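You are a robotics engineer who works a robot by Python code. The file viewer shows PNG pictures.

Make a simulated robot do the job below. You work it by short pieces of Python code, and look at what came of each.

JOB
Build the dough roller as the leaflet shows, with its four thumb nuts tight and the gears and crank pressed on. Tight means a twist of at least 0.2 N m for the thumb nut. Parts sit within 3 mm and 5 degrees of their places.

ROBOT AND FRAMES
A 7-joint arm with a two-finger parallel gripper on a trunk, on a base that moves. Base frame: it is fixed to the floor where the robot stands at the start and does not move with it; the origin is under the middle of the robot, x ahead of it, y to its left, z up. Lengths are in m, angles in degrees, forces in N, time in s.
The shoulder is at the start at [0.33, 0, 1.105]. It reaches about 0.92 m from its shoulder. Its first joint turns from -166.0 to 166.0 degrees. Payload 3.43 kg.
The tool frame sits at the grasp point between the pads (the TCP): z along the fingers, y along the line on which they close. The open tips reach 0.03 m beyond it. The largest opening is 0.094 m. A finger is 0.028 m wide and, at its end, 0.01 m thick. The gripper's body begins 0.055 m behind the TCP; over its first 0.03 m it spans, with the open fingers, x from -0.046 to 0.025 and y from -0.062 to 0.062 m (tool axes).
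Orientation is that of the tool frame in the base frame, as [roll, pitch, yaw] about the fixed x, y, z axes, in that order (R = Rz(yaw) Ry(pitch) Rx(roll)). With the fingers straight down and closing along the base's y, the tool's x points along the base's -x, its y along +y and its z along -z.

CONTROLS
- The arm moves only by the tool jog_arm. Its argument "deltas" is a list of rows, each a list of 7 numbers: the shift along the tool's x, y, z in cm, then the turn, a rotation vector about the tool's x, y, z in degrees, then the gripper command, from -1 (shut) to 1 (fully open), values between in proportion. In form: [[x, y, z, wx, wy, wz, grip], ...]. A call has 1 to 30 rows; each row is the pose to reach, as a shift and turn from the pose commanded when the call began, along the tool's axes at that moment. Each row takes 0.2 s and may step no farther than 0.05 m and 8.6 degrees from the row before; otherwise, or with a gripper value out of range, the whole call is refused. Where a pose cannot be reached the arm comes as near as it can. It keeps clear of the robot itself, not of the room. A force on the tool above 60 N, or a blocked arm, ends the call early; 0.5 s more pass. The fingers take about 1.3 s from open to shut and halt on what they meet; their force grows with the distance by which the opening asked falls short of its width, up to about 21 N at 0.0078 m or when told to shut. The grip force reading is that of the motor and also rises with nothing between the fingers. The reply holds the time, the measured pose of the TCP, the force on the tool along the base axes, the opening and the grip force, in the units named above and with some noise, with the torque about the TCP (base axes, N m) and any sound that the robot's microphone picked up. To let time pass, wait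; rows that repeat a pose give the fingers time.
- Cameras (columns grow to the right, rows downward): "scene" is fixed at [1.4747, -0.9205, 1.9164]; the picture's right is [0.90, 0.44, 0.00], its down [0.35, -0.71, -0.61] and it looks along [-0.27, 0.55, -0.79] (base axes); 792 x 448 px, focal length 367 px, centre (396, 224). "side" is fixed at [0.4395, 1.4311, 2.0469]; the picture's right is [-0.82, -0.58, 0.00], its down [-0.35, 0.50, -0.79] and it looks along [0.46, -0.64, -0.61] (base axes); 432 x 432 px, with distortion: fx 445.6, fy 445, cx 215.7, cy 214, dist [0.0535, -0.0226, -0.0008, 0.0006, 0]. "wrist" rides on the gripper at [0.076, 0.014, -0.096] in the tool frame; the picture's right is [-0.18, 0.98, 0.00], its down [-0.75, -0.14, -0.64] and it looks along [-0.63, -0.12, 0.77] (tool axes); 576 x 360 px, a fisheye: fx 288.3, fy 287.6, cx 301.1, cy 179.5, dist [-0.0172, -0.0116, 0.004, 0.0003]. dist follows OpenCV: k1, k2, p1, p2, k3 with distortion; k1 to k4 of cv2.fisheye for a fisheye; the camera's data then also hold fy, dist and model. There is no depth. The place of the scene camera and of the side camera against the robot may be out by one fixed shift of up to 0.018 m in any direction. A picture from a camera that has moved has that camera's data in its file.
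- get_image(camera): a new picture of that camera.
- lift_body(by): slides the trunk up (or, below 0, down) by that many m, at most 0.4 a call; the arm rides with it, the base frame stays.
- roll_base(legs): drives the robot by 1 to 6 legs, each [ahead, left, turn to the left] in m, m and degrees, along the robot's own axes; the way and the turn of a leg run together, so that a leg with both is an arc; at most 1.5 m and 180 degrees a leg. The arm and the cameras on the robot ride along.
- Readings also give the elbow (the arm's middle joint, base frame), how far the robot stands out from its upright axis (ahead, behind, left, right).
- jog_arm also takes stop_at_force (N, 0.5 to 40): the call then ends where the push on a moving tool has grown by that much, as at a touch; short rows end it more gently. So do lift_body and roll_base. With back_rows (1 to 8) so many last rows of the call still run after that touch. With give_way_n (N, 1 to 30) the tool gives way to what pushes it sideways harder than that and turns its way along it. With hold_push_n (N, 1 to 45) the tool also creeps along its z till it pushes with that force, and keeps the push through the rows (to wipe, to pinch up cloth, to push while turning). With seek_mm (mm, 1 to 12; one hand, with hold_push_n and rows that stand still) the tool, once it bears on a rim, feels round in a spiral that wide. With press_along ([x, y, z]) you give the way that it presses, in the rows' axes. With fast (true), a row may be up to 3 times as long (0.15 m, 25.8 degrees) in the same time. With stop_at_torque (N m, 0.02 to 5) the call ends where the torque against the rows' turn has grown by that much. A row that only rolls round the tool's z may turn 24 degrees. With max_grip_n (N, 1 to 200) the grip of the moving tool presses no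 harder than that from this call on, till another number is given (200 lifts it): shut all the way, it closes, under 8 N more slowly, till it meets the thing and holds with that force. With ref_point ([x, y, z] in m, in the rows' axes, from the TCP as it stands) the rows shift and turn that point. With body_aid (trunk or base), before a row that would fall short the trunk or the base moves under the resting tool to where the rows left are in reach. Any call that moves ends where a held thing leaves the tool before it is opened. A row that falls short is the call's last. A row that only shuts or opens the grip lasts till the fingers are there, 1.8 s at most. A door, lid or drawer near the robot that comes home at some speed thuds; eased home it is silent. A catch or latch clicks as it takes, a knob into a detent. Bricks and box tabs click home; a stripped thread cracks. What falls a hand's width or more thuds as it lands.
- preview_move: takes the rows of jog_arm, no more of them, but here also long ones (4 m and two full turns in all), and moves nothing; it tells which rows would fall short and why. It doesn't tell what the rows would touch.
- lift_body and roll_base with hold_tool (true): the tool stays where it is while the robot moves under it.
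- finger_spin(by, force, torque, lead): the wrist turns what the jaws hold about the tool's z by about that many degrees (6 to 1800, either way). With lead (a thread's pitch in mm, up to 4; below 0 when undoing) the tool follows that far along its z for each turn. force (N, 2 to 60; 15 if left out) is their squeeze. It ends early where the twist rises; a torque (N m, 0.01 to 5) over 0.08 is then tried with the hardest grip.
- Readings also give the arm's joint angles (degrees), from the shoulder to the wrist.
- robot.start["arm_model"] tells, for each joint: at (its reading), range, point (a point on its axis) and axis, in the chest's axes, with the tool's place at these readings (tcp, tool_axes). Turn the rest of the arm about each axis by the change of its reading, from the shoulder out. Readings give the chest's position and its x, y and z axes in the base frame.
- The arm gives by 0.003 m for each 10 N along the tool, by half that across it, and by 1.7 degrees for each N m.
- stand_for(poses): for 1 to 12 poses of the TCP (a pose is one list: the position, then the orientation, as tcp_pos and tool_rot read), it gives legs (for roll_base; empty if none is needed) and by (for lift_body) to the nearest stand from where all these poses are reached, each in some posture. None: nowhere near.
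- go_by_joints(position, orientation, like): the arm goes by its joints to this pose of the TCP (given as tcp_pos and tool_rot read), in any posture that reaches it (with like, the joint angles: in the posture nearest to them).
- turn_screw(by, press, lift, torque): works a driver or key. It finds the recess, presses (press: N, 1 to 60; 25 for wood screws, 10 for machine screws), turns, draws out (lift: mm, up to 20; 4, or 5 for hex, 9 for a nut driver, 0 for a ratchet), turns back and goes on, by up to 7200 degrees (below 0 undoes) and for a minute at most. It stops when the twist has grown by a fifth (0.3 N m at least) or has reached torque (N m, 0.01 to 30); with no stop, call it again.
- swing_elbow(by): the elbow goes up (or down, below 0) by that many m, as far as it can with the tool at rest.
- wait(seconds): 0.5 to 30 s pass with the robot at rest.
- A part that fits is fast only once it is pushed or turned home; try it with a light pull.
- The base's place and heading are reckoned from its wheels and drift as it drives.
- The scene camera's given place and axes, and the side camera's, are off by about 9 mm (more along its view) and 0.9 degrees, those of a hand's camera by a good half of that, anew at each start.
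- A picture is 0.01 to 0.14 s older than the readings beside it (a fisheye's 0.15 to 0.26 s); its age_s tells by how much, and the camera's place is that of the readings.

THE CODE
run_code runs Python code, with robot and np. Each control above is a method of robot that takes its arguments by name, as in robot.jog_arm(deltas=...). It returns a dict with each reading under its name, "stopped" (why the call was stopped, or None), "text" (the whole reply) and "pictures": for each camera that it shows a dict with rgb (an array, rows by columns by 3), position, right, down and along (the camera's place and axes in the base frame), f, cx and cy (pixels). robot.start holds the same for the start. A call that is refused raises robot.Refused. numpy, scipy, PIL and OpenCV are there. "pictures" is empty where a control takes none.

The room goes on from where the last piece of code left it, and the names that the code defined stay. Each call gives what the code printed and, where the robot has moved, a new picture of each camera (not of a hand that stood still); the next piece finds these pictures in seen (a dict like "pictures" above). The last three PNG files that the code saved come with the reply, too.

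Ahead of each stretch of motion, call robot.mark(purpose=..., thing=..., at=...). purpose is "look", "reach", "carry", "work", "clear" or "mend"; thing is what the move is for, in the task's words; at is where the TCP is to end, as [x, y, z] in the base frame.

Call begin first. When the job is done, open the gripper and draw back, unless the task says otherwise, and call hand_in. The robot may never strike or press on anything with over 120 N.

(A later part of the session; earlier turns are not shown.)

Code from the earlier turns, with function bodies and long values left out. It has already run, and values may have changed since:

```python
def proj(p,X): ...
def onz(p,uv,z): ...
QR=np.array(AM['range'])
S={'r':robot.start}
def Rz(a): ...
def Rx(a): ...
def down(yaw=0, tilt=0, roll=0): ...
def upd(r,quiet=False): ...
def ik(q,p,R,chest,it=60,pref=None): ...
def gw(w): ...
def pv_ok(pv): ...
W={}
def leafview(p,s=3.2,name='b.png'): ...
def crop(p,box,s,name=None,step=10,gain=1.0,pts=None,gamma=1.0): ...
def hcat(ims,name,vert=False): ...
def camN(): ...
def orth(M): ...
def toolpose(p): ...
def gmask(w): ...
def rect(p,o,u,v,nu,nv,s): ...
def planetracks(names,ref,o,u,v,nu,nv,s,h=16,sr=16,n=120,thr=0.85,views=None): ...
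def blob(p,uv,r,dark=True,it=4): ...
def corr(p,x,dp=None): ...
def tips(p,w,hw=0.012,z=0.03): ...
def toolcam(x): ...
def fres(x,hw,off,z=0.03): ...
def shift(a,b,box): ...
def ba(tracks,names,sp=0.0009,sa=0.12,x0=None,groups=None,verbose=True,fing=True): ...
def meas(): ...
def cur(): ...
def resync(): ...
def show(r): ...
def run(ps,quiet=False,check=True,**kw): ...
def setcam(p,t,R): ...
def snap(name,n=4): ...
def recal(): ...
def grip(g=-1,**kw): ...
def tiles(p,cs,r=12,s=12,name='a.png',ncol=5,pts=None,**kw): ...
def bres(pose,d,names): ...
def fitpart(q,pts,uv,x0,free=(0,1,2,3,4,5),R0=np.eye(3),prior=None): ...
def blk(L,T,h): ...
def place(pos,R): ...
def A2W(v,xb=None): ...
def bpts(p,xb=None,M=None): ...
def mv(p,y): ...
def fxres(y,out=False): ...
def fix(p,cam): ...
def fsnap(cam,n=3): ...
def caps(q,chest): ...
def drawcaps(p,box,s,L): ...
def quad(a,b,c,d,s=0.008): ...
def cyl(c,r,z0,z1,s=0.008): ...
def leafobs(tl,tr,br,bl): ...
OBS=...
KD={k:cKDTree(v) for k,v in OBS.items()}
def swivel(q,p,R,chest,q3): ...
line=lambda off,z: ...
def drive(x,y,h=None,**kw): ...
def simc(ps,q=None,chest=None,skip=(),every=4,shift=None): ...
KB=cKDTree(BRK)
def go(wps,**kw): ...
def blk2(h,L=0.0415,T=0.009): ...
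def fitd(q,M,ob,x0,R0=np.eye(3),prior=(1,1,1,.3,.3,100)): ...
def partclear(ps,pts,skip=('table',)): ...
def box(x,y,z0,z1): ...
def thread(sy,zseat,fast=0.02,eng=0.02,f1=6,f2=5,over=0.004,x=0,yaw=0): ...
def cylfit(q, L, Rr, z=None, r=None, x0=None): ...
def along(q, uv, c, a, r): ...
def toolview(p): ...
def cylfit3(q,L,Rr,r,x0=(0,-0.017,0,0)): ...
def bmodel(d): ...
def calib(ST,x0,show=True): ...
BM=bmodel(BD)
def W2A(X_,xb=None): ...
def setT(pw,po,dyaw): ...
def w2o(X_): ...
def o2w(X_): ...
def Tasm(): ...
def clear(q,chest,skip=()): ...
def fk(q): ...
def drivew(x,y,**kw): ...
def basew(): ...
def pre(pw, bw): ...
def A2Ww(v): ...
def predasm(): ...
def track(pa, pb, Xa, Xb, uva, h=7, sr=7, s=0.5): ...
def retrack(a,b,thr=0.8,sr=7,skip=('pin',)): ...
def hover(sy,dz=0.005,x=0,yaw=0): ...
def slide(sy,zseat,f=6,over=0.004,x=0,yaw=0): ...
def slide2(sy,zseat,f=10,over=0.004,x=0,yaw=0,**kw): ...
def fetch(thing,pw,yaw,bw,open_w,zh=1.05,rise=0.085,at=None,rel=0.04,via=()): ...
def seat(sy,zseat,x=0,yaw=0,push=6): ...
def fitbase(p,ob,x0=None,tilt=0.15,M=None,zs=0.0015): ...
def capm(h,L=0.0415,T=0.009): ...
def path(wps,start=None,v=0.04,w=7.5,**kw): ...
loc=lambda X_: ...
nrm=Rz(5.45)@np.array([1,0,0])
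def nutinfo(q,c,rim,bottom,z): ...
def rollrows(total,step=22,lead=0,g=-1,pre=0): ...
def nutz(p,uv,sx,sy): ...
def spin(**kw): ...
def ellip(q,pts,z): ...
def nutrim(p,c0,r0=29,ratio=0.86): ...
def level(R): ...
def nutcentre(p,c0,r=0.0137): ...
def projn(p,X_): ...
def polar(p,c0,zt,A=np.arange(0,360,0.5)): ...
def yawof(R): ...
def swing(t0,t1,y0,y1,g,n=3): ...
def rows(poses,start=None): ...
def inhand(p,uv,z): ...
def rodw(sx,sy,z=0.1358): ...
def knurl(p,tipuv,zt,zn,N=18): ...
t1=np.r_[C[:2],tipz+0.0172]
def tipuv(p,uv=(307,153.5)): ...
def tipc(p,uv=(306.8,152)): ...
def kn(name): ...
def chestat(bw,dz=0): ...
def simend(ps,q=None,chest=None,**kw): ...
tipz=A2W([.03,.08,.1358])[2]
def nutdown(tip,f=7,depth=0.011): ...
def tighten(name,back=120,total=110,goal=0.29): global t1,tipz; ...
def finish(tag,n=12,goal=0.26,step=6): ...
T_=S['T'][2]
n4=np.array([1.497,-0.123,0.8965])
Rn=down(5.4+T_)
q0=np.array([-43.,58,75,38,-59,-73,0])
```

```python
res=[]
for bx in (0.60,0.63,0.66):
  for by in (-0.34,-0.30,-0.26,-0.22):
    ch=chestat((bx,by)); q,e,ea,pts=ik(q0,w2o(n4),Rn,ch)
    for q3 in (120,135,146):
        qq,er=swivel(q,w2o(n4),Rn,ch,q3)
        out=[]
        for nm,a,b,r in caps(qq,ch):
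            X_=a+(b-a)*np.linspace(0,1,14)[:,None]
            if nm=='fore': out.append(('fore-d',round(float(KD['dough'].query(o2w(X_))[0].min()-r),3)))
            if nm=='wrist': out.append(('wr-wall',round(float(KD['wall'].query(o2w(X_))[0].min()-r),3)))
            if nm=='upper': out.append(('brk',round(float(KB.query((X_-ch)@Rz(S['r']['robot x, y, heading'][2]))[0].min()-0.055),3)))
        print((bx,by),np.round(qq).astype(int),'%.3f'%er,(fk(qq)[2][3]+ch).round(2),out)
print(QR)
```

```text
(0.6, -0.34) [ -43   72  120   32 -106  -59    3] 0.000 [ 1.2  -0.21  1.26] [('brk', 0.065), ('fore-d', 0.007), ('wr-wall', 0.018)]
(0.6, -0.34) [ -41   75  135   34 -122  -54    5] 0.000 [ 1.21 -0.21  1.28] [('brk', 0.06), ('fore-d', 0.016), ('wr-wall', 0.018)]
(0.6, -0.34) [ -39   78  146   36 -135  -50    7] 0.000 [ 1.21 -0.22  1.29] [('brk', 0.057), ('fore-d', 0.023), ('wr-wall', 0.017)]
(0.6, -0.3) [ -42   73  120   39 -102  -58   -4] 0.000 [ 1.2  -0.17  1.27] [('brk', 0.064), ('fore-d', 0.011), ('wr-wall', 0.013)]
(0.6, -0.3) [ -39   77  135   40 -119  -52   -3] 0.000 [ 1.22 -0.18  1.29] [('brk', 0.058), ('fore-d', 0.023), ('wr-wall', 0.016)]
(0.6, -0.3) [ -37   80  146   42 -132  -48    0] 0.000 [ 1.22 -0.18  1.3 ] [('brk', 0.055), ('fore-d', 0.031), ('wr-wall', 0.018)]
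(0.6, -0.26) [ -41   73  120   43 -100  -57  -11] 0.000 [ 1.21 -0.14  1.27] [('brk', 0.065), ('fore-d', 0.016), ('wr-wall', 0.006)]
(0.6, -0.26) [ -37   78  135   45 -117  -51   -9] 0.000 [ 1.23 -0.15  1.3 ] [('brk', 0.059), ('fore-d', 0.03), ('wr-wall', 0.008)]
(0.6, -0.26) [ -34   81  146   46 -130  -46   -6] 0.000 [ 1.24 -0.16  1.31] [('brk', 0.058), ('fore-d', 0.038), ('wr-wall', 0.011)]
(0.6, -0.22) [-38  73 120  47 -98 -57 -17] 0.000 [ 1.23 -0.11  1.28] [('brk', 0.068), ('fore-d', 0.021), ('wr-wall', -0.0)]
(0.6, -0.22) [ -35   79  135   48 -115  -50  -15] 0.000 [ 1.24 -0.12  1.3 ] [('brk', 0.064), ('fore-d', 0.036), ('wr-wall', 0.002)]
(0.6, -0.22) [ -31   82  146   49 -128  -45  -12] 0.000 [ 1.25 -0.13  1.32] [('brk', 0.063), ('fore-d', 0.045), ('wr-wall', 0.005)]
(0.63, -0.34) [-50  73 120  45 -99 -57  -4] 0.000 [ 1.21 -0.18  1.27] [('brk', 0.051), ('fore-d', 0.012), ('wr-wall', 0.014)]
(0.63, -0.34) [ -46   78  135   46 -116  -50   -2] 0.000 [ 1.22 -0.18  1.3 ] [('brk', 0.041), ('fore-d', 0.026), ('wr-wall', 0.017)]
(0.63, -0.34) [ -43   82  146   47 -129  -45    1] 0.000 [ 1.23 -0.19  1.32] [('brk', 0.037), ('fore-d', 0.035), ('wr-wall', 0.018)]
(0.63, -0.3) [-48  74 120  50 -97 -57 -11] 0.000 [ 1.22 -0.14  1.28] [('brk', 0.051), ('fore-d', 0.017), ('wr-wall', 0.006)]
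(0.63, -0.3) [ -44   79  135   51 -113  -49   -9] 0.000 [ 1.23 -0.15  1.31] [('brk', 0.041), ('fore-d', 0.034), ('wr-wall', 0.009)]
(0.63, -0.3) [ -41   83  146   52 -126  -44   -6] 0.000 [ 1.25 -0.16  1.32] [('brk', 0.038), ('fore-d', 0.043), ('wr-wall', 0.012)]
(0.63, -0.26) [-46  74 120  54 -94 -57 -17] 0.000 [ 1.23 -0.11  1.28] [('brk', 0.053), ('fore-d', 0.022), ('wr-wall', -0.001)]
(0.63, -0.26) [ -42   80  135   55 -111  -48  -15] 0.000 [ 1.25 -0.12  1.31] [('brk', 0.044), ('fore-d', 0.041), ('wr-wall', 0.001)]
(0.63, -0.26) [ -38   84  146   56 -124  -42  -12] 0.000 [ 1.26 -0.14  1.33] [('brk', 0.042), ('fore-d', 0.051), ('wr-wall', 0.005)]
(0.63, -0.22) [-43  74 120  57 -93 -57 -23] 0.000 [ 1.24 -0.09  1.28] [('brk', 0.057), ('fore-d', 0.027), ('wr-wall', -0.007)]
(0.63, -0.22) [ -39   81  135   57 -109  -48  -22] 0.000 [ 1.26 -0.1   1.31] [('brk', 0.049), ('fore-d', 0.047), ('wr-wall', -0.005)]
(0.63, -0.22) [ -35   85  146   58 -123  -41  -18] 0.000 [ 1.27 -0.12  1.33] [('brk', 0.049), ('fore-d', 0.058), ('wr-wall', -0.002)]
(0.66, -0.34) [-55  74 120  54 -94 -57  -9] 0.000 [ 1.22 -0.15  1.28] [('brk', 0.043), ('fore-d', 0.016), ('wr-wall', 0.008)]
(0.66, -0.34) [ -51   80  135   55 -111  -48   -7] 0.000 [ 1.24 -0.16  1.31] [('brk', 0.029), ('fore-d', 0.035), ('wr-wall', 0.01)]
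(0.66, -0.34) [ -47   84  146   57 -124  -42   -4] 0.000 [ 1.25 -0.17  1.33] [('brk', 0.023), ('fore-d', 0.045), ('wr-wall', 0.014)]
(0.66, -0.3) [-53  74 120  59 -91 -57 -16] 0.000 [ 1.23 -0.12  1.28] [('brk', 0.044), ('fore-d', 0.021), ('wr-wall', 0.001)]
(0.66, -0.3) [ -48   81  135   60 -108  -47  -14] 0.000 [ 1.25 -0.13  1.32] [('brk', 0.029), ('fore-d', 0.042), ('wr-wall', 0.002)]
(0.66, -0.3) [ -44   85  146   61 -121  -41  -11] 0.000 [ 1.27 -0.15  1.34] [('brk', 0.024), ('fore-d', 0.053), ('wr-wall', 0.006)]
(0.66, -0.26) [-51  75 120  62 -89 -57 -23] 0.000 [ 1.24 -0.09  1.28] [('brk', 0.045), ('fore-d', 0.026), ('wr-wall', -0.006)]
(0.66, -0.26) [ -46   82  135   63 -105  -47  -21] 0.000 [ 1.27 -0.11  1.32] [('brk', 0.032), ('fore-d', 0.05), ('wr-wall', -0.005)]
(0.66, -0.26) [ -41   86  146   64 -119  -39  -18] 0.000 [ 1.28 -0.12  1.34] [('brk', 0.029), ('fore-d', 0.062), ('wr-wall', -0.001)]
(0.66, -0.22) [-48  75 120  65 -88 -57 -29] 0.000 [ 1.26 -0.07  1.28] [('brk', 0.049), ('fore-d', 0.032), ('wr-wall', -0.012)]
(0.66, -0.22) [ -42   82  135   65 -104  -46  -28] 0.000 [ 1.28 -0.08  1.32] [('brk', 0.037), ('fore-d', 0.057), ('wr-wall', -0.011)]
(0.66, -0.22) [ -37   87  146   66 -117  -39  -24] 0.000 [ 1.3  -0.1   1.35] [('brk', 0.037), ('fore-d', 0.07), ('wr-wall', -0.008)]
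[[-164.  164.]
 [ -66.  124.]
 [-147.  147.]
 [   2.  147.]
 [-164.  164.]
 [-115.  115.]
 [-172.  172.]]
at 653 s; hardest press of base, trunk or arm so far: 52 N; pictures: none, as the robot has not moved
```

```python
t,R=cur(); y0=yawof(R)%360; T_=S['T'][2]; bw=(0.605,-0.30); mid=[1.26,-0.20,1.15]
ta=t+[0,0,0.04]
ps1=path([(ta,down(y0+12),None)]+swing(ta,pre(mid,bw),y0+12,365+T_,gw(0.042)),v=0.045,w=8.4,blend=0.02); print(len(ps1),y0)
q=simc(ps1,every=6); print(robot.preview_move(deltas=rows(ps1))['text'][:200])
st=(w2o(mid),down(5+T_),gw(0.042))
ps2=path([(w2o([1.33,-0.19,1.19]),None,None),(w2o([1.42,-0.16,1.19]),None,None),(w2o([1.475,-0.13,1.15]),None,None),(w2o([1.48,-0.125,1.06]),None,None)],start=st,v=0.04,blend=0.03)
q=simc(ps2,q=q,chest=chestat(bw),every=1,skip=('table',))
```

```text
24 190.41481374875056
0 [ 1.106 -0.346  1.047] [-29.  65.  94. 111. -65. -95.  77.] e0.000 [ 1.13 -0.02  1.24] (0.083, 'body', 'rods')
6 [ 1.114 -0.273  1.091] [-41.  71.  94. 120. -71. -96.  35.] e0.000 [1.12 0.06 1.27] (0.066, 'upper', 'bracket')
12 [ 1.123 -0.185  1.113] [-56.  76.  95. 125. -76. -93.   0.] e0.000 [1.07 0.14 1.31] (0.028, 'upper', 'bracket')
18 [ 1.133 -0.097  1.135] [-71.  82.  95. 125. -80. -91. -30.] e0.000 [1.   0.21 1.34] (0.005, 'upper', 'bracket')
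23 [ 1.14  -0.037  1.15 ] [-80.  86.  95. 123. -84. -88. -50.] e0.000 [0.95 0.23 1.37] (-0.009, 'upper', 'bracket')
worst (-0.009, 'upper', 'bracket')
every row is in reach
0 [ 1.26  -0.275  1.161] [-78.  87.  93. 120. -86. -88. -48.] e0.000 [ 1.06 -0.01  1.38] (-0.013, 'upper', 'bracket')
1 [ 1.294 -0.273  1.18 ] [-74.  89.  91. 113. -88. -89. -45.] e0.000 [ 1.08 -0.02  1.39] (-0.02, 'upper', 'bracket')
2 [ 1.33  -0.268  1.19 ] [-71.  90.  91. 106. -90. -89. -41.] e0.000 [ 1.1  -0.03  1.4 ] (-0.025, 'upper', 'bracket')
3 [ 1.369 -0.259  1.19 ] [-68.  90.  91.  97. -90. -89. -36.] e0.000 [ 1.12 -0.04  1.4 ] (-0.026, 'upper', 'bracket')
4 [ 1.405 -0.25   1.185] [-64.  90.  91.  89. -90. -89. -31.] e0.000 [ 1.14 -0.06  1.4 ] (-0.024, 'upper', 'bracket')
5 [ 1.437 -0.237  1.167] [-61.  88.  92.  80. -89. -87. -26.] e0.000 [ 1.15 -0.07  1.39] (-0.018, 'upper', 'bracket')
6 [ 1.459 -0.227  1.141] [-59.  86.  94.  74. -87. -86. -21.] e0.000 [ 1.17 -0.08  1.37] (-0.009, 'upper', 'bracket')
7 [ 1.464 -0.224  1.103] [-58.  83.  95.  71. -85. -83. -20.] e0.000 [ 1.17 -0.09  1.35] (0.003, 'upper', 'bracket')
8 [ 1.466 -0.223  1.074] [-57.  81.  96.  68. -84. -81. -19.] e0.000 [ 1.17 -0.09  1.34] (0.013, 'upper', 'bracket')
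9 [ 1.467 -0.222  1.06 ] [-57.  79.  97.  67. -83. -80. -18.] e0.000 [ 1.17 -0.09  1.33] (0.015, 'wrist', 'wall')
worst (-0.026, 'upper', 'bracket')
at 653 s; hardest press of base, trunk or arm so far: 52 N; pictures: scene, wrist, side
```

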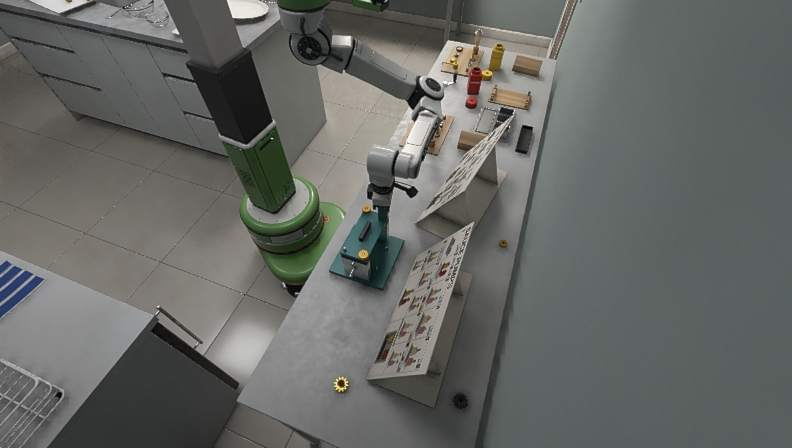

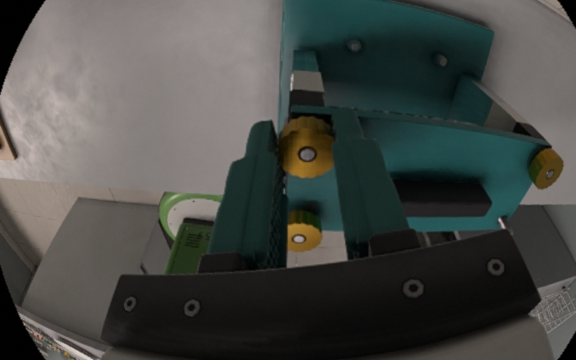

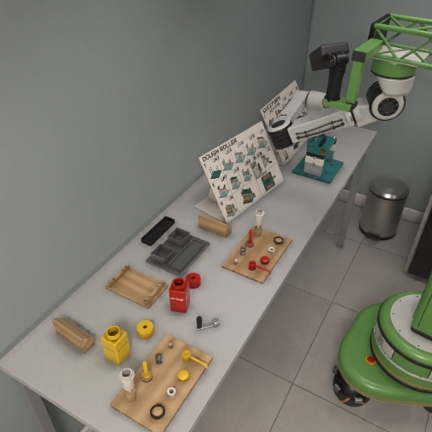

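```python
t,R=cur(); y0=yawof(R)%360; T_=S['T'][2]; bw=(0.605,-0.30); mid=[1.25,-0.21,1.10]
robot.mark(purpose='clear',thing='thumb nut',at=list(t+[0,0,0.04]))
grip(gw(0.04),quiet=True)
robot.mark(purpose='reach',thing='thumb nut',at=list(w2o(n4)))
ta=t+[0,0,0.04]
ps1=path([(ta,down(y0+12),None)]+swing(ta,pre(mid,bw),y0+12,365+T_,gw(0.04)),v=0.045,w=8.4,blend=0.02)
r=run(ps1)
if r['stopped']: raise RuntimeError(r['stopped'])
drivew(*bw); upd(robot.wait(seconds=0.5),True); print(S['r']['joint angles'],basew())
p=snap('a58'); crop(p,(0,0,576,360),2,'k.png',step=50,pts=[proj(p,w2o(x)) for x in([1.497,-0.123,0.876],[1.344,-0.184,1.129],[1.404,-0.279,1.129],rodw(1,1),rodw(1,-1),A2Ww(BM['corfl']),A2Ww(BM['corfr']))])
ps2=path([(w2o([1.31,-0.20,1.18]),None,None),(w2o([1.42,-0.16,1.18]),None,None),(w2o([1.475,-0.13,1.15]),None,None),(w2o([1.48,-0.125,1.06]),None,None)],v=0.04,blend=0.03)
q=simc(ps2,every=1,skip=('table',)); print(robot.preview_move(deltas=rows(ps2))['text'][:200])
```

```text
t=659.2 tcp [ 1.1244 -0.0448  1.0999] rot [179.9, 0.1, -180.0] F [0.0, -0.6, 0.1] T [0.02, -0.03, 0.02] w 0.0404 gf 0.1 | stop: None
   >> hardest press of base, trunk or arm so far: 52 N
   >> stops so far: 2
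   meas-cmd mm [-3.3  1.   0.4] deg [ 0.09 -0.07  0.51]
t=661.2 tcp [ 1.227  -0.2831  1.1002] rot [-180.0, 0.0, 179.7] F [0.2, -1.0, 0.1] T [-0.03, 0.01, 0.0] w 0.0404 gf 0.0 | stop: None
   >> hardest press of base, trunk or arm so far: 52 N
   >> stops so far: 2
[-82.0, 71.7, 94.8, 124.2, -72.1, -96.3, -48.6] [ 0.6008 -0.2961  0.    ]
0 [ 1.24  -0.283  1.117] [-80.  74.  93. 123. -75. -96. -49.] e0.000 [ 1.05 -0.02  1.3 ] (0.023, 'upper', 'bracket')
1 [ 1.264 -0.282  1.147] [-77.  78.  89. 119. -80. -96. -48.] e0.000 [ 1.07 -0.02  1.32] (0.011, 'upper', 'bracket')
2 [ 1.291 -0.279  1.173] [-74.  82.  87. 114. -84. -96. -46.] e0.000 [ 1.08 -0.02  1.35] (0.001, 'upper', 'bracket')
3 [ 1.326 -0.271  1.18 ] [-71.  84.  87. 107. -85. -95. -42.] e0.000 [ 1.1  -0.03  1.36] (-0.004, 'upper', 'bracket')
4 [ 1.364 -0.261  1.18 ] [-68.  85.  87.  98. -85. -94. -37.] e0.000 [ 1.12 -0.04  1.37] (-0.008, 'upper', 'bracket')
5 [ 1.401 -0.251  1.177] [-64.  85.  88.  90. -85. -92. -31.] e0.000 [ 1.14 -0.05  1.37] (-0.01, 'upper', 'bracket')
6 [ 1.435 -0.238  1.164] [-61.  85.  88.  81. -85. -91. -26.] e0.000 [ 1.15 -0.07  1.37] (-0.007, 'upper', 'bracket')
7 [ 1.459 -0.228  1.14 ] [-59.  84.  90.  74. -84. -88. -21.] e0.000 [ 1.16 -0.08  1.36] (-0.0, 'upper', 'bracket')
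8 [ 1.464 -0.224  1.103] [-58.  81.  91.  71. -82. -86. -20.] e0.000 [ 1.17 -0.09  1.34] (0.01, 'upper', 'bracket')
9 [ 1.466 -0.223  1.074] [-57.  78.  93.  68. -80. -83. -19.] e0.000 [ 1.17 -0.09  1.32] (0.016, 'wrist', 'wall')
10 [ 1.467 -0.222  1.06 ] [-57.  77.  93.  67. -80. -82. -18.] e0.000 [ 1.17 -0.09  1.32] (0.016, 'wrist', 'wall')
worst (-0.01, 'upper', 'bracket')
every row is in reach
at 662 s; hardest press of base, trunk or arm so far: 52 N; pictures: scene, wrist, side, k.png
```

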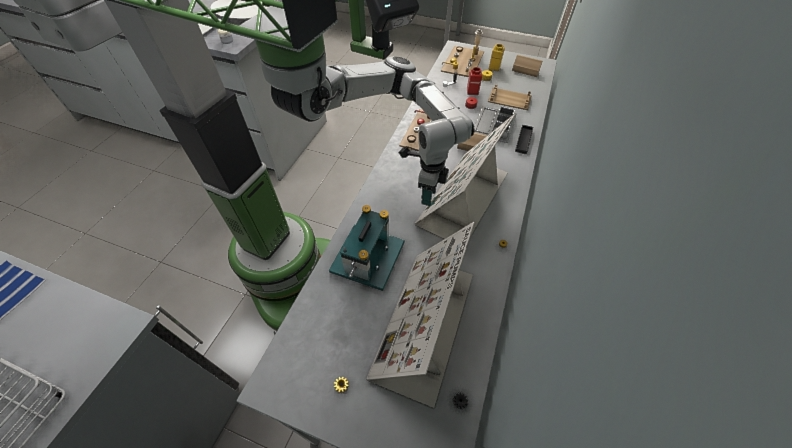

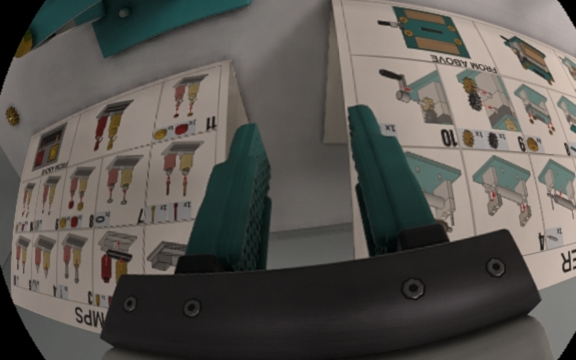

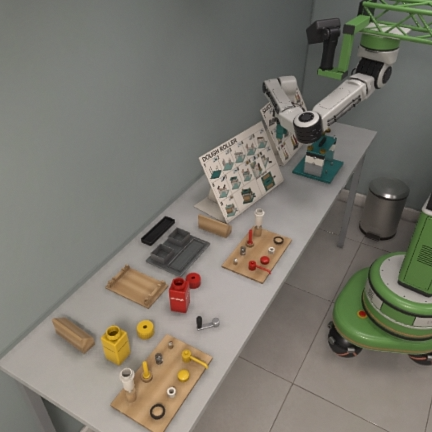

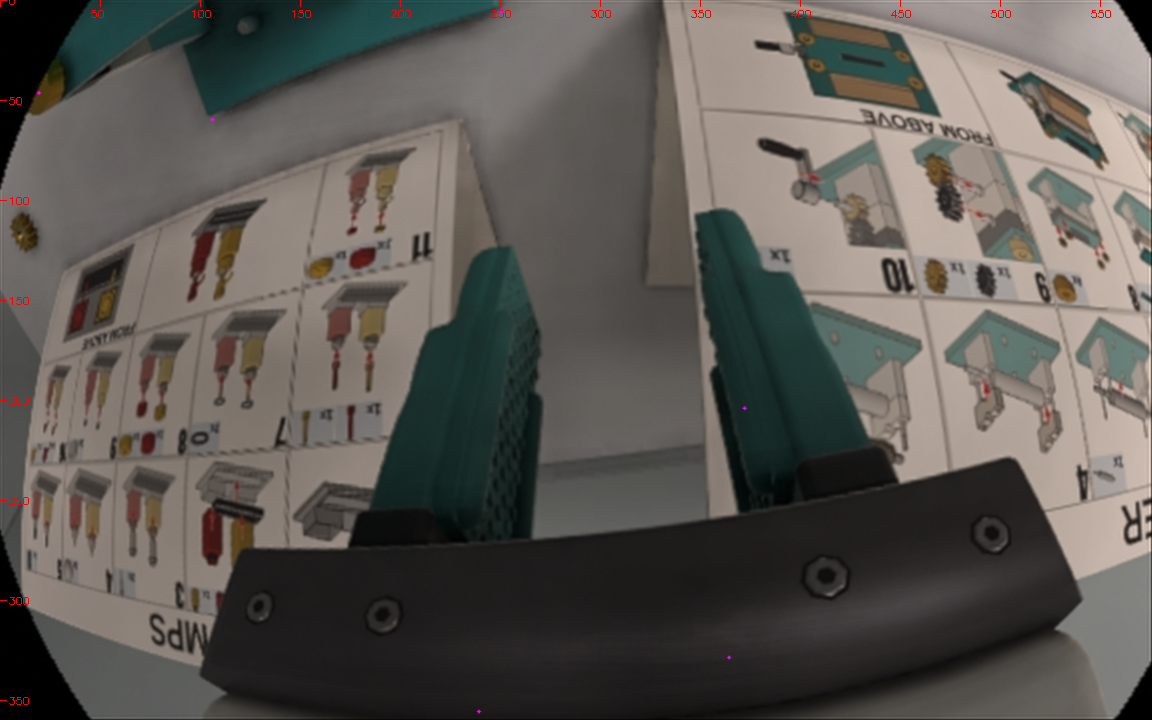

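```python
def fingpts(w):
    P=[]
    for z in np.arange(-0.055,0.031,0.008):
        th=0.01 if z>0.015 else 0.02
        for x in(-0.014,0,0.014):
            for s in(-1,1): P+=[[x,s*(w/2+th),z],[x,s*w/2,z]]
    return np.array(P)
def partclear(ps,pts,skip=('table',)):
    w={}
    for i,(t,R,g) in enumerate(ps):
        X_=o2w(t+np.array(pts)@R.T)
        for k,T in KD.items():
            if k not in skip: w[k]=min(w.get(k,(9,0)),(round(float(T.query(X_)[0].min()),3),i))
    return sorted((v,k) for k,v in w.items())[:3]
for z in (1.115,1.13):
    wp=[(w2o([1.29,-0.235,z]),None,gw(0.03)),(w2o([1.345,-0.243,z]),None,None),(w2o([1.40,-0.212,z]),None,None),(w2o([1.465,-0.15,z-0.01]),None,gw(0.04)),(w2o([1.48,-0.125,1.06]),None,None),(w2o([1.485,-0.124,1.0]),None,None)]
    print(partclear(path(wp,v=0.005,blend=0.02),fingpts(0.03)))
    ps2=path(wp,v=0.035,blend=0.02); q=simc(ps2,every=2,skip=('table',)); print(robot.preview_move(deltas=rows(ps2))['text'][:200])
```

```text
[((0.014, 26), 'dough'), ((0.017, 25), 'sauce'), ((0.064, 76), 'wall')]
0 [ 1.24  -0.294  1.105] [-78.  73.  94. 122. -74. -95. -50.] e0.000 [ 1.05 -0.02  1.29] (0.028, 'upper', 'bracket')
2 [ 1.296 -0.32   1.115] [-69.  76.  92. 113. -76. -93. -50.] e0.000 [ 1.11 -0.05  1.31] (0.021, 'upper', 'bracket')
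4 [ 1.356 -0.311  1.115] [-63.  78.  91. 100. -78. -91. -43.] e0.000 [ 1.14 -0.06  1.32] (0.016, 'upper', 'bracket')
6 [ 1.41  -0.277  1.111] [-61.  80.  91.  87. -80. -88. -33.] e0.000 [ 1.15 -0.07  1.33] (0.012, 'upper', 'bracket')
8 [ 1.454 -0.24   1.093] [-58.  79.  91.  74. -80. -86. -23.] e0.000 [ 1.16 -0.09  1.33] (0.015, 'upper', 'bracket')
10 [ 1.469 -0.222  1.035] [-56.  75.  93.  65. -77. -81. -17.] e0.000 [ 1.17 -0.1   1.3 ] (0.015, 'wrist', 'wall')
12 [ 1.472 -0.222  1.   ] [-55.  72.  94.  61. -76. -78. -15.] e0.000 [ 1.17 -0.11  1.28] (0.014, 'wrist', 'wall')
worst (0.012, 'upper', 'bracket')
every row is in reach
[((0.014, 28), 'dough'), ((0.021, 27), 'sauce'), ((0.064, 80), 'wall')]
0 [ 1.239 -0.293  1.11 ] [-79.  74.  94. 123. -74. -96. -50.] e0.000 [ 1.05 -0.02  1.29] (0.026, 'upper', 'bracket')
2 [ 1.294 -0.32   1.13 ] [-69.  77.  91. 113. -78. -94. -51.] e0.000 [ 1.11 -0.05  1.32] (0.017, 'upper', 'bracket')
4 [ 1.358 -0.31   1.13 ] [-63.  80.  90. 100. -80. -91. -43.] e0.000 [ 1.14 -0.06  1.33] (0.011, 'upper', 'bracket')
6 [ 1.414 -0.274  1.125] [-61.  81.  90.  87. -81. -89. -32.] e0.000 [ 1.15 -0.07  1.34] (0.007, 'upper', 'bracket')
8 [ 1.455 -0.238  1.1  ] [-58.  80.  91.  74. -81. -86. -22.] e0.000 [ 1.16 -0.09  1.33] (0.013, 'upper', 'bracket')
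10 [ 1.469 -0.222  1.037] [-56.  75.  93.  65. -78. -81. -17.] e0.000 [ 1.17 -0.1   1.3 ] (0.015, 'wrist', 'wall')
12 [ 1.472 -0.222  1.   ] [-55.  72.  94.  61. -76. -78. -15.] e0.000 [ 1.17 -0.11  1.28] (0.014, 'wrist', 'wall')
worst (0.007, 'upper', 'bracket')
every row is in reach
at 662 s; hardest press of base, trunk or arm so far: 52 N; pictures: scene, wrist, side
```

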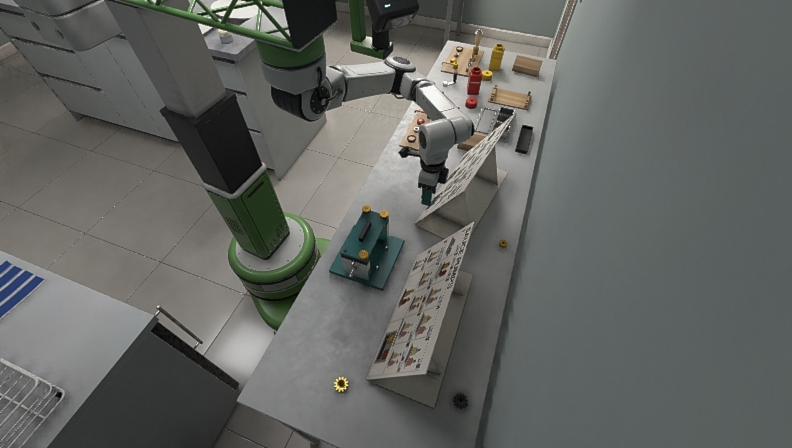

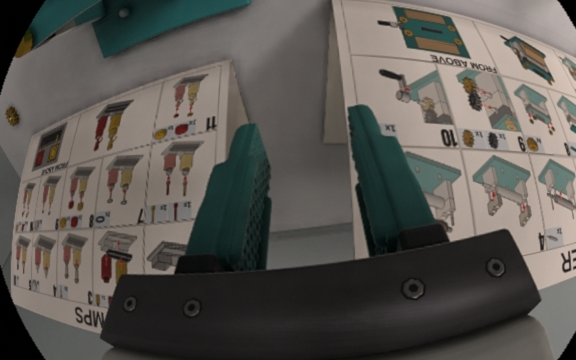

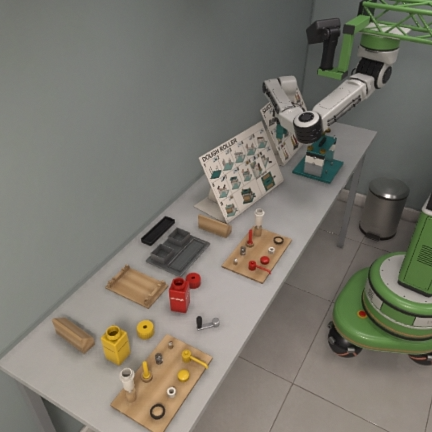

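```python
p=W['a58']
def edgepts(k):
    P=OBS[k]; return P[::7]
im=crop(p,(150,0,450,280),3.5,'k.png',step=50,pts=proj(p,w2o(np.r_[OBS['dough'][OBS['dough'][:,1]<-0.155],OBS['sauce'][OBS['sauce'][:,1]>-0.305]])))
```

```text
at 662 s; hardest press of base, trunk or arm so far: 52 N; pictures: k.png
```

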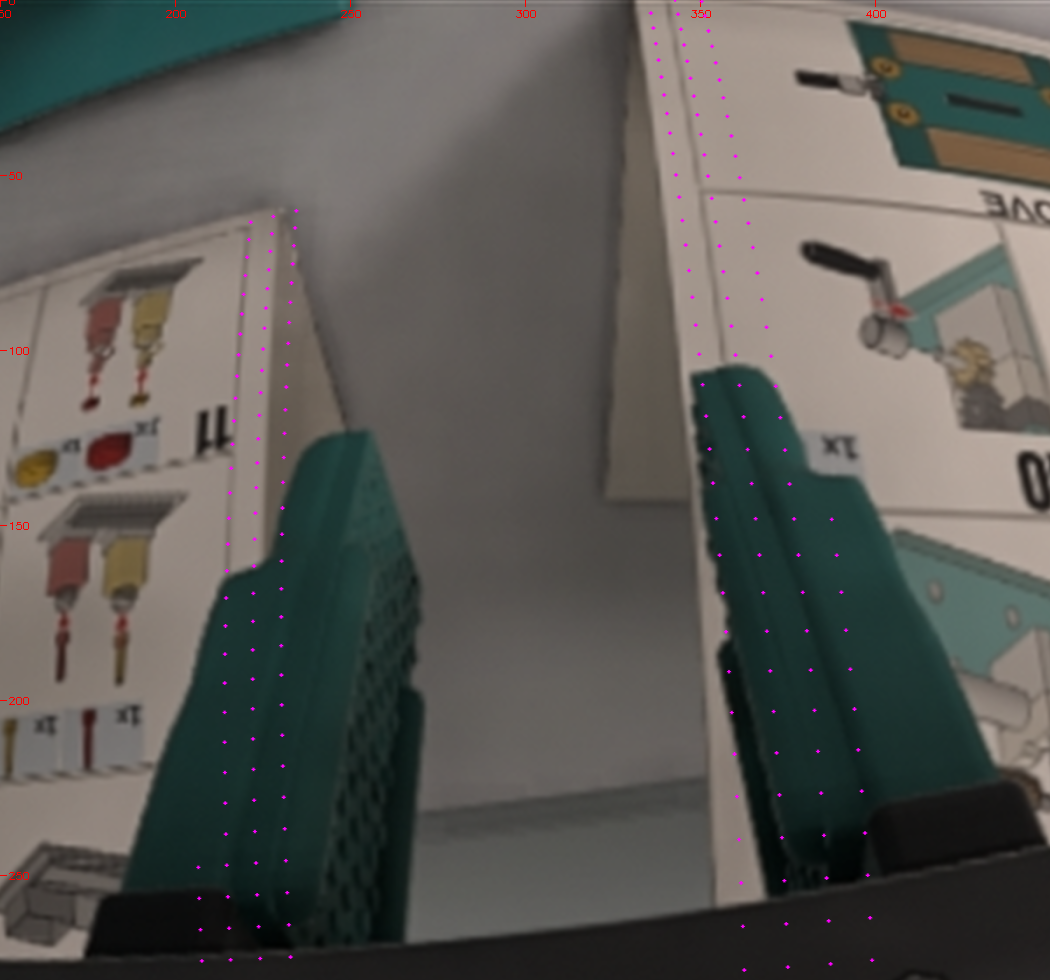

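```python
pw_,po_,a_=S['T']; setT(pw_,po_+np.array([-0.001,-0.006,0]),a_)
z=1.125
wp=[(w2o([1.29,-0.235,z]),None,gw(0.02)),(w2o([1.345,-0.245,z]),None,None),(w2o([1.40,-0.214,z]),None,None),(w2o([1.46,-0.155,z-0.01]),None,gw(0.03)),(w2o([1.476,-0.128,1.06]),None,gw(0.04)),(w2o([1.478,-0.126,1.0]),None,None)]
print(partclear(path(wp,v=0.005,blend=0.02),fingpts(0.022)))
ps2=path(wp,v=0.028,blend=0.02); ps2+=[ps2[-1]]
r=run(ps2); assert not r['stopped']
q=np.array(r['joint angles']); print(q,clear(q,np.array(r['chest position']),skip=('table',)))
p=snap('a59'); crop(p,(0,0,576,360),2,'k.png',step=50,pts=[proj(p,w2o(x)) for x in([1.497,-0.123,0.876],[1.344,-0.184,1.129],[1.535,-0.649,0.876])])
```

```text
[((0.02, 28), 'dough'), ((0.021, 27), 'sauce'), ((0.072, 72), 'wall')]
t=665.4 tcp [ 1.465  -0.2282  0.9985] rot [-180.0, 0.0, 179.7] F [-0.2, 0.5, 0.2] T [0.01, 0.01, -0.02] w 0.0394 gf 0.0 | stop: None
   >> hardest press of base, trunk or arm so far: 52 N
   >> stops so far: 2
   meas-cmd mm [ 0.6  0.4 -0.7] deg [ 0.02 -0.01 -0.02]
[-55.7  67.7  87.5  63.5 -68.9 -82.3 -15.3] [(0.02, 'wrist', 'wall'), (0.026, 'cam', 'dough'), (0.026, 'fore', 'wall')]
at 665 s; hardest press of base, trunk or arm so far: 52 N; pictures: scene, wrist, side, k.png
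```

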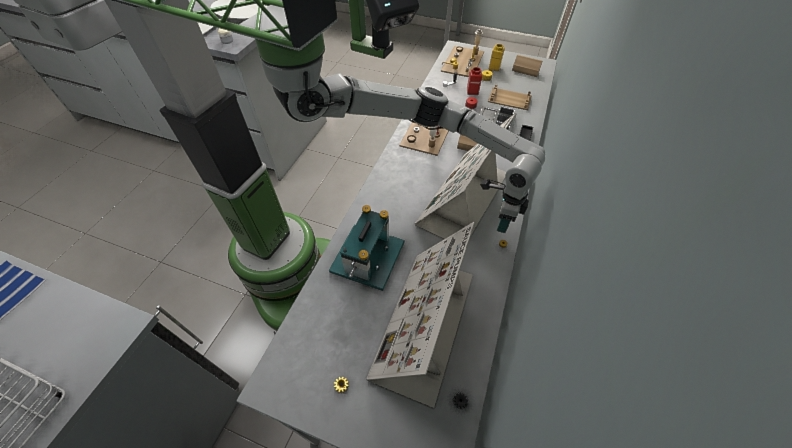

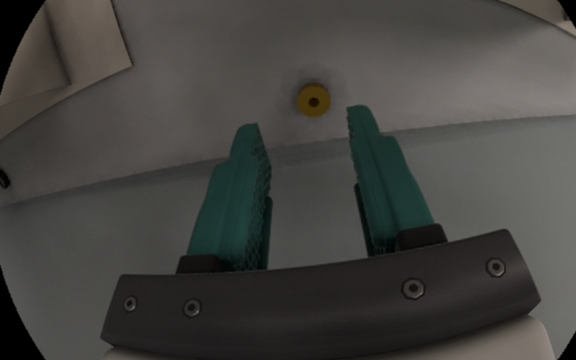

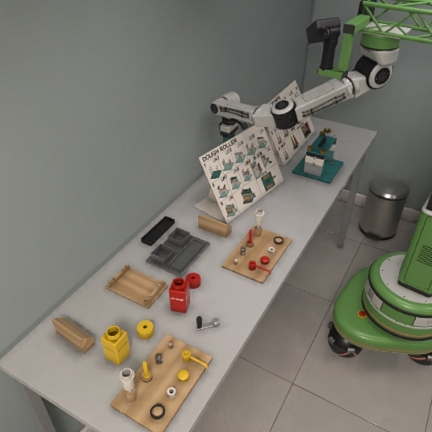

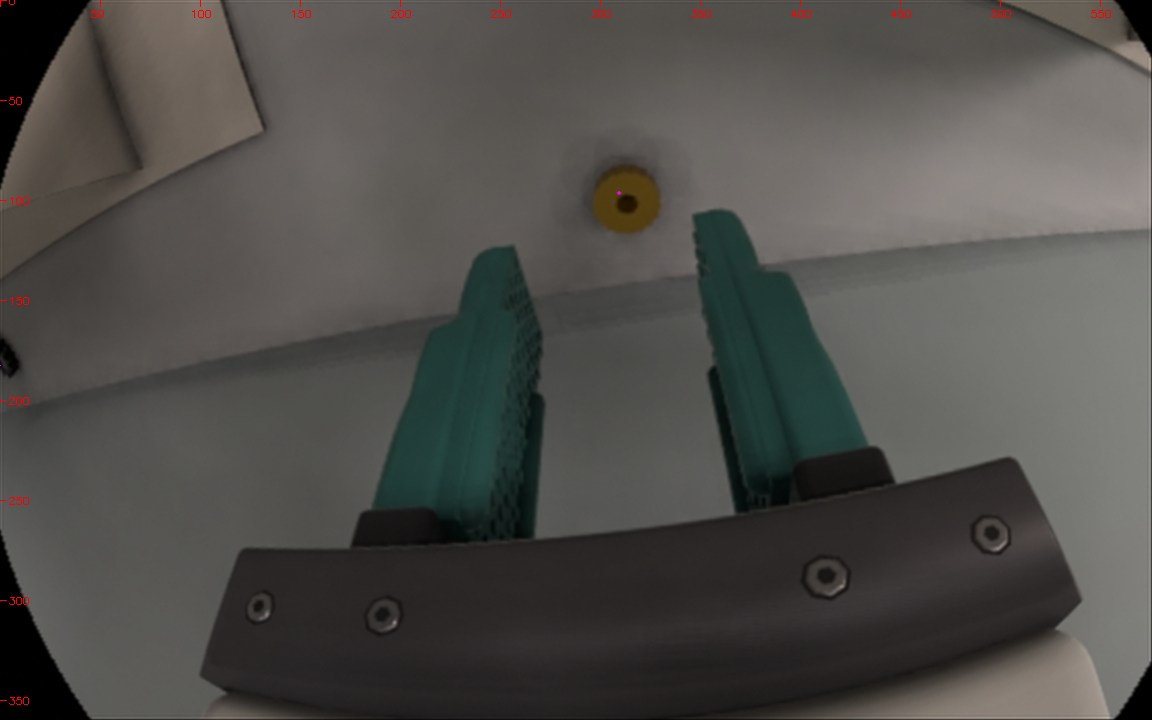

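```python
p=W['a59']; crop(p,(290,78,336,124),12,'l.png',gamma=0.6,step=5)
c=np.reshape(onz(p,[(313.5,101.6)],0.8765),3); print(c,o2w(c))
E=onz(p,[(100,181),(200,159),(275,147),(340,138),(400,129),(500,118)],0.863); d=E[-1]-E[0]; d/=np.linalg.norm(d); n=np.array([d[1],-d[0],0]); print('edge normal deg',np.degrees(np.arctan2(n[1],n[0])),(E-c)@n, (onz(p,[(300,163),(330,158.5)],0.863)-c)@n)
print('model wall dist',1.545-nrm[:2]@o2w(c)[:2])
ch=np.array(S['r']['chest position']); q=np.array(S['r']['joint angles']); t,R=cur(); tg=np.r_[c[0]-0.001,c[1],0.8968]
print('elbow now',fk(q)[2][3]+ch,S['r']['elbow'])
for q3 in (110,120,130,140):
    qq,er=swivel(q,t,R,ch,q3); print(q3,np.round(qq),(fk(qq)[2][3]+ch).round(3),clear(qq,ch,skip=('table',)))
    ps=path([(tg+[-0.012,0,0.04],None,None),(tg,None,None)],v=0.01); simc(ps,q=qq,every=30,skip=('table',))
```

```text
[ 1.4882 -0.2254  0.8765] [ 1.5019 -0.1201  0.8765]
edge normal deg -0.7965138650926605 [0.0457 0.0444 0.0459 0.0471 0.0461 0.0457] [0.0689 0.0688]
model wall dist 0.06130076828654141
elbow now [ 1.1595 -0.1132  1.2625] [1.159, -0.1154, 1.2608]
110 [-53.  81. 110.  63. -91. -68. -18.] [ 1.182 -0.109  1.328] [(0.018, 'wrist', 'wall'), (0.021, 'upper', 'bracket'), (0.024, 'fore', 'wall')]
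0 [ 1.465 -0.229  0.995] [-53.  79. 109.  62. -89. -68. -17.] e0.000 [ 1.18 -0.11  1.32] (0.018, 'wrist', 'wall')
11 [ 1.487 -0.225  0.897] [-44.  65.  98.  39. -80. -66.  -5.] e0.000 [ 1.19 -0.17  1.24] (-0.006, 'fore', 'dough')
worst (-0.006, 'fore', 'dough')
120 [ -51.   86.  120.   63. -101.  -61.  -17.] [ 1.193 -0.115  1.356] [(0.009, 'upper', 'bracket'), (0.019, 'wrist', 'wall'), (0.025, 'fore', 'wall')]
0 [ 1.465 -0.229  0.995] [-51.  84. 118.  62. -99. -62. -17.] e0.000 [ 1.19 -0.12  1.35] (0.013, 'upper', 'bracket')
11 [ 1.487 -0.225  0.897] [-44.  67. 103.  39. -85. -64.  -5.] e0.000 [ 1.2  -0.17  1.25] (-0.001, 'fore', 'dough')
worst (-0.001, 'fore', 'dough')
130 [ -48.   91.  130.   64. -111.  -55.  -15.] [ 1.204 -0.126  1.382] [(0.002, 'upper', 'bracket'), (0.021, 'wrist', 'wall'), (0.026, 'cam', 'dough')]
0 [ 1.465 -0.229  0.995] [ -48.   89.  127.   63. -108.  -57.  -16.] e0.000 [ 1.2  -0.12  1.37] (0.006, 'upper', 'bracket')
11 [ 1.487 -0.225  0.897] [-44.  68. 107.  39. -89. -62.  -5.] e0.000 [ 1.2  -0.17  1.25] (0.002, 'fore', 'dough')
worst (0.002, 'fore', 'dough')
140 [ -44.   95.  140.   65. -122.  -49.  -12.] [ 1.215 -0.14   1.405] [(0.002, 'upper', 'bracket'), (0.024, 'wrist', 'wall'), (0.026, 'cam', 'dough')]
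0 [ 1.465 -0.229  0.995] [ -45.   93.  136.   63. -118.  -51.  -13.] e0.000 [ 1.21 -0.14  1.39] (0.003, 'upper', 'bracket')
11 [ 1.487 -0.225  0.897] [-43.  69. 111.  39. -93. -61.  -5.] e0.000 [ 1.2  -0.17  1.26] (0.006, 'fore', 'dough')
worst (0.003, 'upper', 'bracket')
at 665 s; hardest press of base, trunk or arm so far: 52 N; pictures: l.png
```

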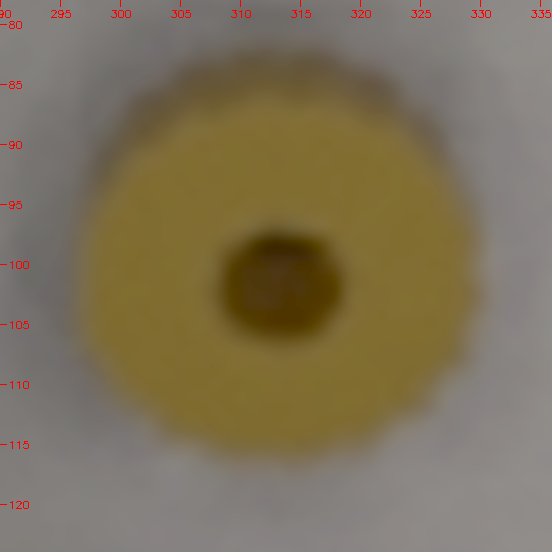

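```python
c=np.reshape(onz(W['a59'],[(313.3,101.8)],0.8765),3); tg=np.r_[c[0]-0.001,c[1],0.8968]; R=down(-0.8)
def allclear(qq,ch):
    out={}
    for nm,a,b,r_ in caps(qq,ch):
        X_=a+(b-a)*np.linspace(0,1,30)[:,None]
        if nm=='fore': out['fore-leaf']=round(float(min(KD['dough'].query(o2w(X_))[0].min(),KD['sauce'].query(o2w(X_))[0].min())-r_),3)
        if nm=='cam': out['cam-leaf']=round(float(min(KD['dough'].query(o2w(X_))[0].min(),KD['sauce'].query(o2w(X_))[0].min())-r_),3)
        if nm=='wrist': out['wr-wall']=round(float(KD['wall'].query(o2w(X_))[0].min()-r_),3)
        if nm=='upper': out['brk']=round(float(KB.query((X_-ch)@Rz(S['r']['robot x, y, heading'][2]))[0].min()-0.055),3)
    return out
tm=tg+[-0.010,0,0.056]
for tt in (tm,tg):
  for q3 in (85,120,130,140):
    qq,er=swivel(q,tt,R,ch,q3); print(tt.round(3),q3,np.round(qq),(fk(qq)[2][3]+ch).round(3),allclear(qq,ch))
r=go([(tm,R,None)],v=0.016); q=np.array(r['joint angles']); ch=np.array(r['chest position']); print(q,r['elbow'],allclear(q,ch))
```

```text
[ 1.477 -0.226  0.953] 85 [-52.  64.  85.  54. -66. -78.  -9.] [ 1.169 -0.14   1.239] {'brk': 0.068, 'fore-leaf': 0.016, 'wr-wall': 0.013, 'cam-leaf': 0.048}
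[ 1.477 -0.226  0.953] 120 [ -47.   80.  120.   53. -100.  -60.  -11.] [ 1.201 -0.138  1.317] {'brk': 0.034, 'fore-leaf': 0.056, 'wr-wall': 0.011, 'cam-leaf': 0.048}
[ 1.477 -0.226  0.953] 130 [ -45.   84.  130.   53. -111.  -55.  -10.] [ 1.211 -0.145  1.337] {'brk': 0.027, 'fore-leaf': 0.064, 'wr-wall': 0.012, 'cam-leaf': 0.048}
[ 1.477 -0.226  0.953] 140 [ -42.   87.  140.   54. -122.  -50.   -7.] [ 1.221 -0.155  1.356] {'brk': 0.024, 'fore-leaf': 0.071, 'wr-wall': 0.015, 'cam-leaf': 0.048}
[ 1.487 -0.226  0.897] 85 [-45.  61.  85.  39. -67. -71.  -3.] [ 1.184 -0.176  1.224] {'brk': 0.083, 'fore-leaf': -0.019, 'wr-wall': 0.01, 'cam-leaf': 0.045}
[ 1.487 -0.226  0.897] 120 [ -42.   72.  120.   39. -102.  -58.   -4.] [ 1.208 -0.174  1.271] {'brk': 0.064, 'fore-leaf': 0.014, 'wr-wall': 0.009, 'cam-leaf': 0.045}
[ 1.487 -0.226  0.897] 130 [ -40.   75.  130.   40. -113.  -54.   -3.] [ 1.216 -0.178  1.284] {'brk': 0.06, 'fore-leaf': 0.022, 'wr-wall': 0.01, 'cam-leaf': 0.045}
[ 1.487 -0.226  0.897] 140 [ -38.   78.  140.   41. -125.  -50.   -1.] [ 1.223 -0.183  1.297] {'brk': 0.057, 'fore-leaf': 0.03, 'wr-wall': 0.012, 'cam-leaf': 0.045}
t=666.9 tcp [ 1.4784 -0.2247  0.9529] rot [-179.9, -0.1, 179.4] F [-0.1, -0.4, 0.0] T [-0.03, 0.0, -0.01] w 0.0394 gf 0.0 | stop: None
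   >> hardest press of base, trunk or arm so far: 52 N
   >> stops so far: 2
   meas-cmd mm [0.5 1.  0.5] deg [-0.06  0.06  0.17]
[-51.5  65.4  88.5  53.4 -69.1 -76.8 -10. ] [1.1739, -0.1377, 1.2436] {'brk': 0.064, 'fore-leaf': 0.02, 'wr-wall': 0.012, 'cam-leaf': 0.048}
at 667 s; hardest press of base, trunk or arm so far: 52 N; pictures: scene, wrist, side
```

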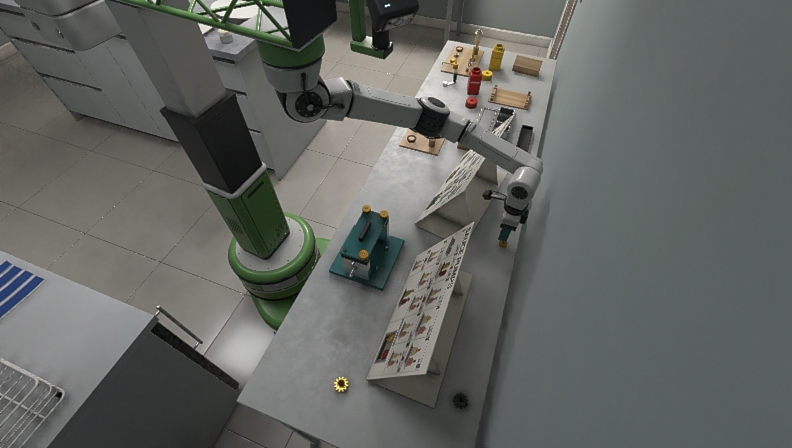

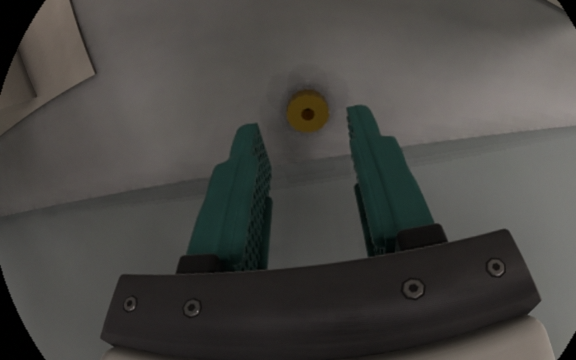

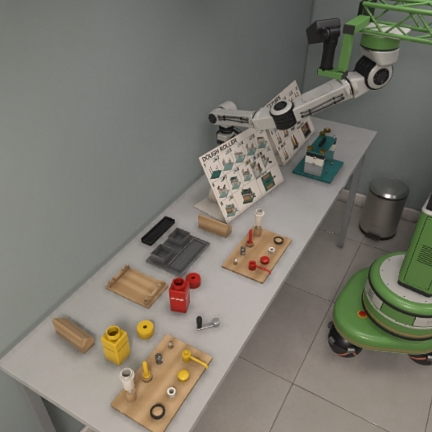

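```python
r=upd(robot.swing_elbow(by=0.105)); q=np.array(r['joint angles']); ch=np.array(r['chest position']); print(q,r['elbow'],allclear(q,ch))
resync(); print(cur()[0],yawof(cur()[1]))
p=snap('a60'); crop(p,(285,85,335,140),10,'l.png',gamma=0.6,step=5,pts=[proj(p,c)])
```

```text
t=668.7 tcp [ 1.4784 -0.2244  0.9523] rot [-179.9, -0.2, 179.4] F [1.1, 0.1, 0.2] T [0.03, 0.03, -0.01] w 0.0394 gf 0.1 | stop: None
   >> hardest press of base, trunk or arm so far: 52 N
   >> stops so far: 2
[ -43.3   85.5  135.2   53.6 -117.1  -52.1   -8.6] [1.2144, -0.1509, 1.3445] {'brk': 0.026, 'fore-leaf': 0.067, 'wr-wall': 0.014, 'cam-leaf': 0.047}
[ 1.478  -0.2248  0.9526] -0.6366732336281312
at 669 s; hardest press of base, trunk or arm so far: 52 N; pictures: scene, wrist, side, l.png
```

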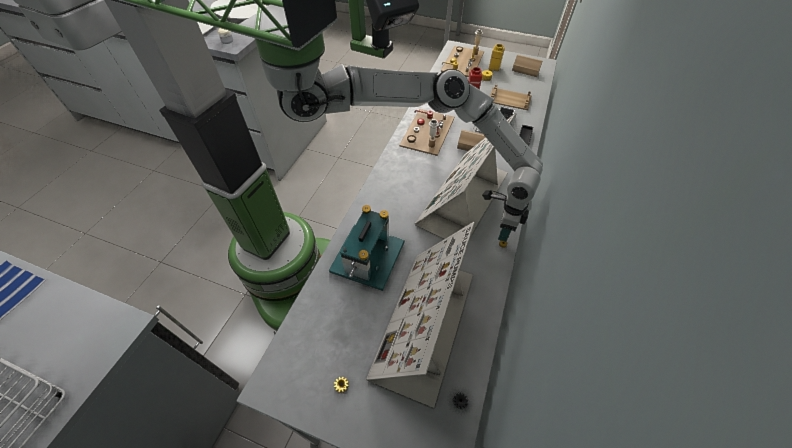

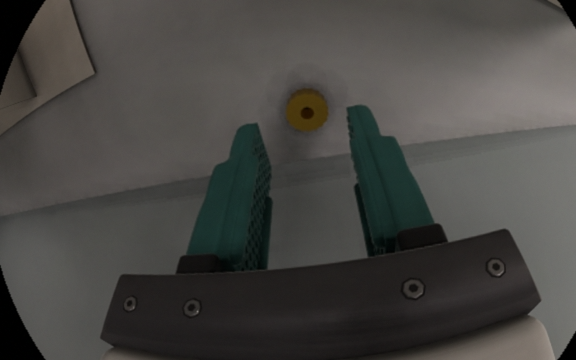

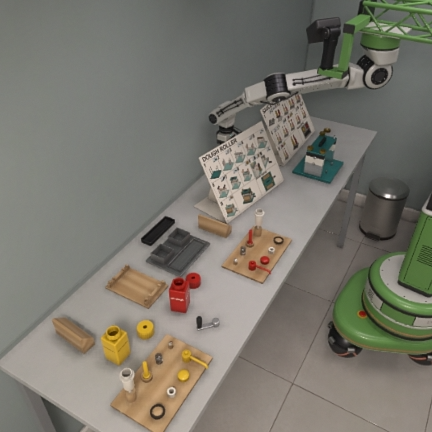

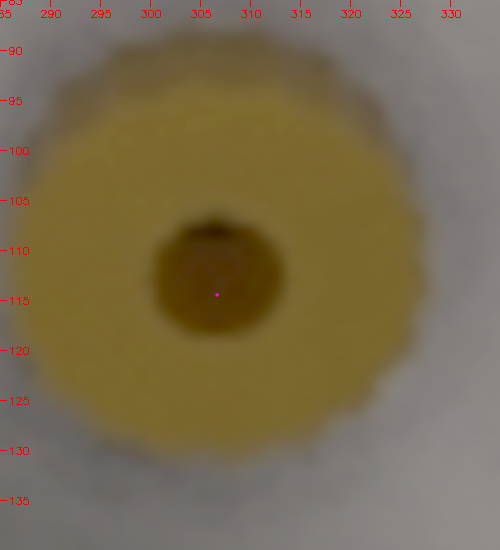

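```python
c=np.reshape(onz(W['a60'],[(306.8,112.7)],0.8765),3); tg=np.r_[c[0]-0.0005,c[1],0.8968]; R=down(-0.8); print(tg)
r=go([(tg+[-0.002,0,0.022],R,None)],v=0.012,quiet=True); q=np.array(r['joint angles']); a=allclear(q,np.array(r['chest position'])); print(q,a)
if a['fore-leaf']>0.03:
    r=go([(tg,R,None)],v=0.005,stop_at_force=6); q=np.array(r['joint angles']); print(q,allclear(q,np.array(r['chest position'])))
    if not r['stopped']:
        grip(-1); p=snap('n4h'); crop(p,(265,100,350,185),8,'m.png',gamma=0.6)
        c,pts=nutcentre(p,(306.5,149)); t,R=cur(); print(R.T@(c-t))
```

```text
[ 1.4867 -0.2252  0.8968]
[ -42.3   78.9  129.9   45.6 -112.   -54.3   -6.2] {'brk': 0.046, 'fore-leaf': 0.039, 'wr-wall': 0.011, 'cam-leaf': 0.046}
t=672.2 tcp [ 1.4861 -0.2264  0.897 ] rot [179.9, 0.4, 179.3] F [-0.4, 0.6, 0.3] T [-0.01, 0.02, 0.01] w 0.0394 gf 0.2 | stop: None
   >> hardest press of base, trunk or arm so far: 52 N
   >> stops so far: 2
   meas-cmd mm [-0.4 -0.9  0.2] deg [ 0.07 -0.35  0.14]
[ -41.6   74.6  125.6   40.9 -107.6  -55.1   -4.7] {'brk': 0.059, 'fore-leaf': 0.018, 'wr-wall': 0.011, 'cam-leaf': 0.043}
t=673.1 tcp [ 1.4866 -0.2261  0.8971] rot [179.9, 0.4, 179.3] F [0.2, 1.2, 0.5] T [-0.01, 0.01, 0.0] w 0.0257 gf 20.3 | stop: None
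   >> mean force: [-0.13, 0.23, 0.19]
   >> hardest press of base, trunk or arm so far: 52 N
   >> stops so far: 2
   meas-cmd mm [ 0.1 -0.6  0.3] deg [ 0.07 -0.35  0.14]
[-0.001  -0.0006  0.0207]
at 673 s; hardest press of base, trunk or arm so far: 52 N; pictures: scene, wrist, side, m.png
```

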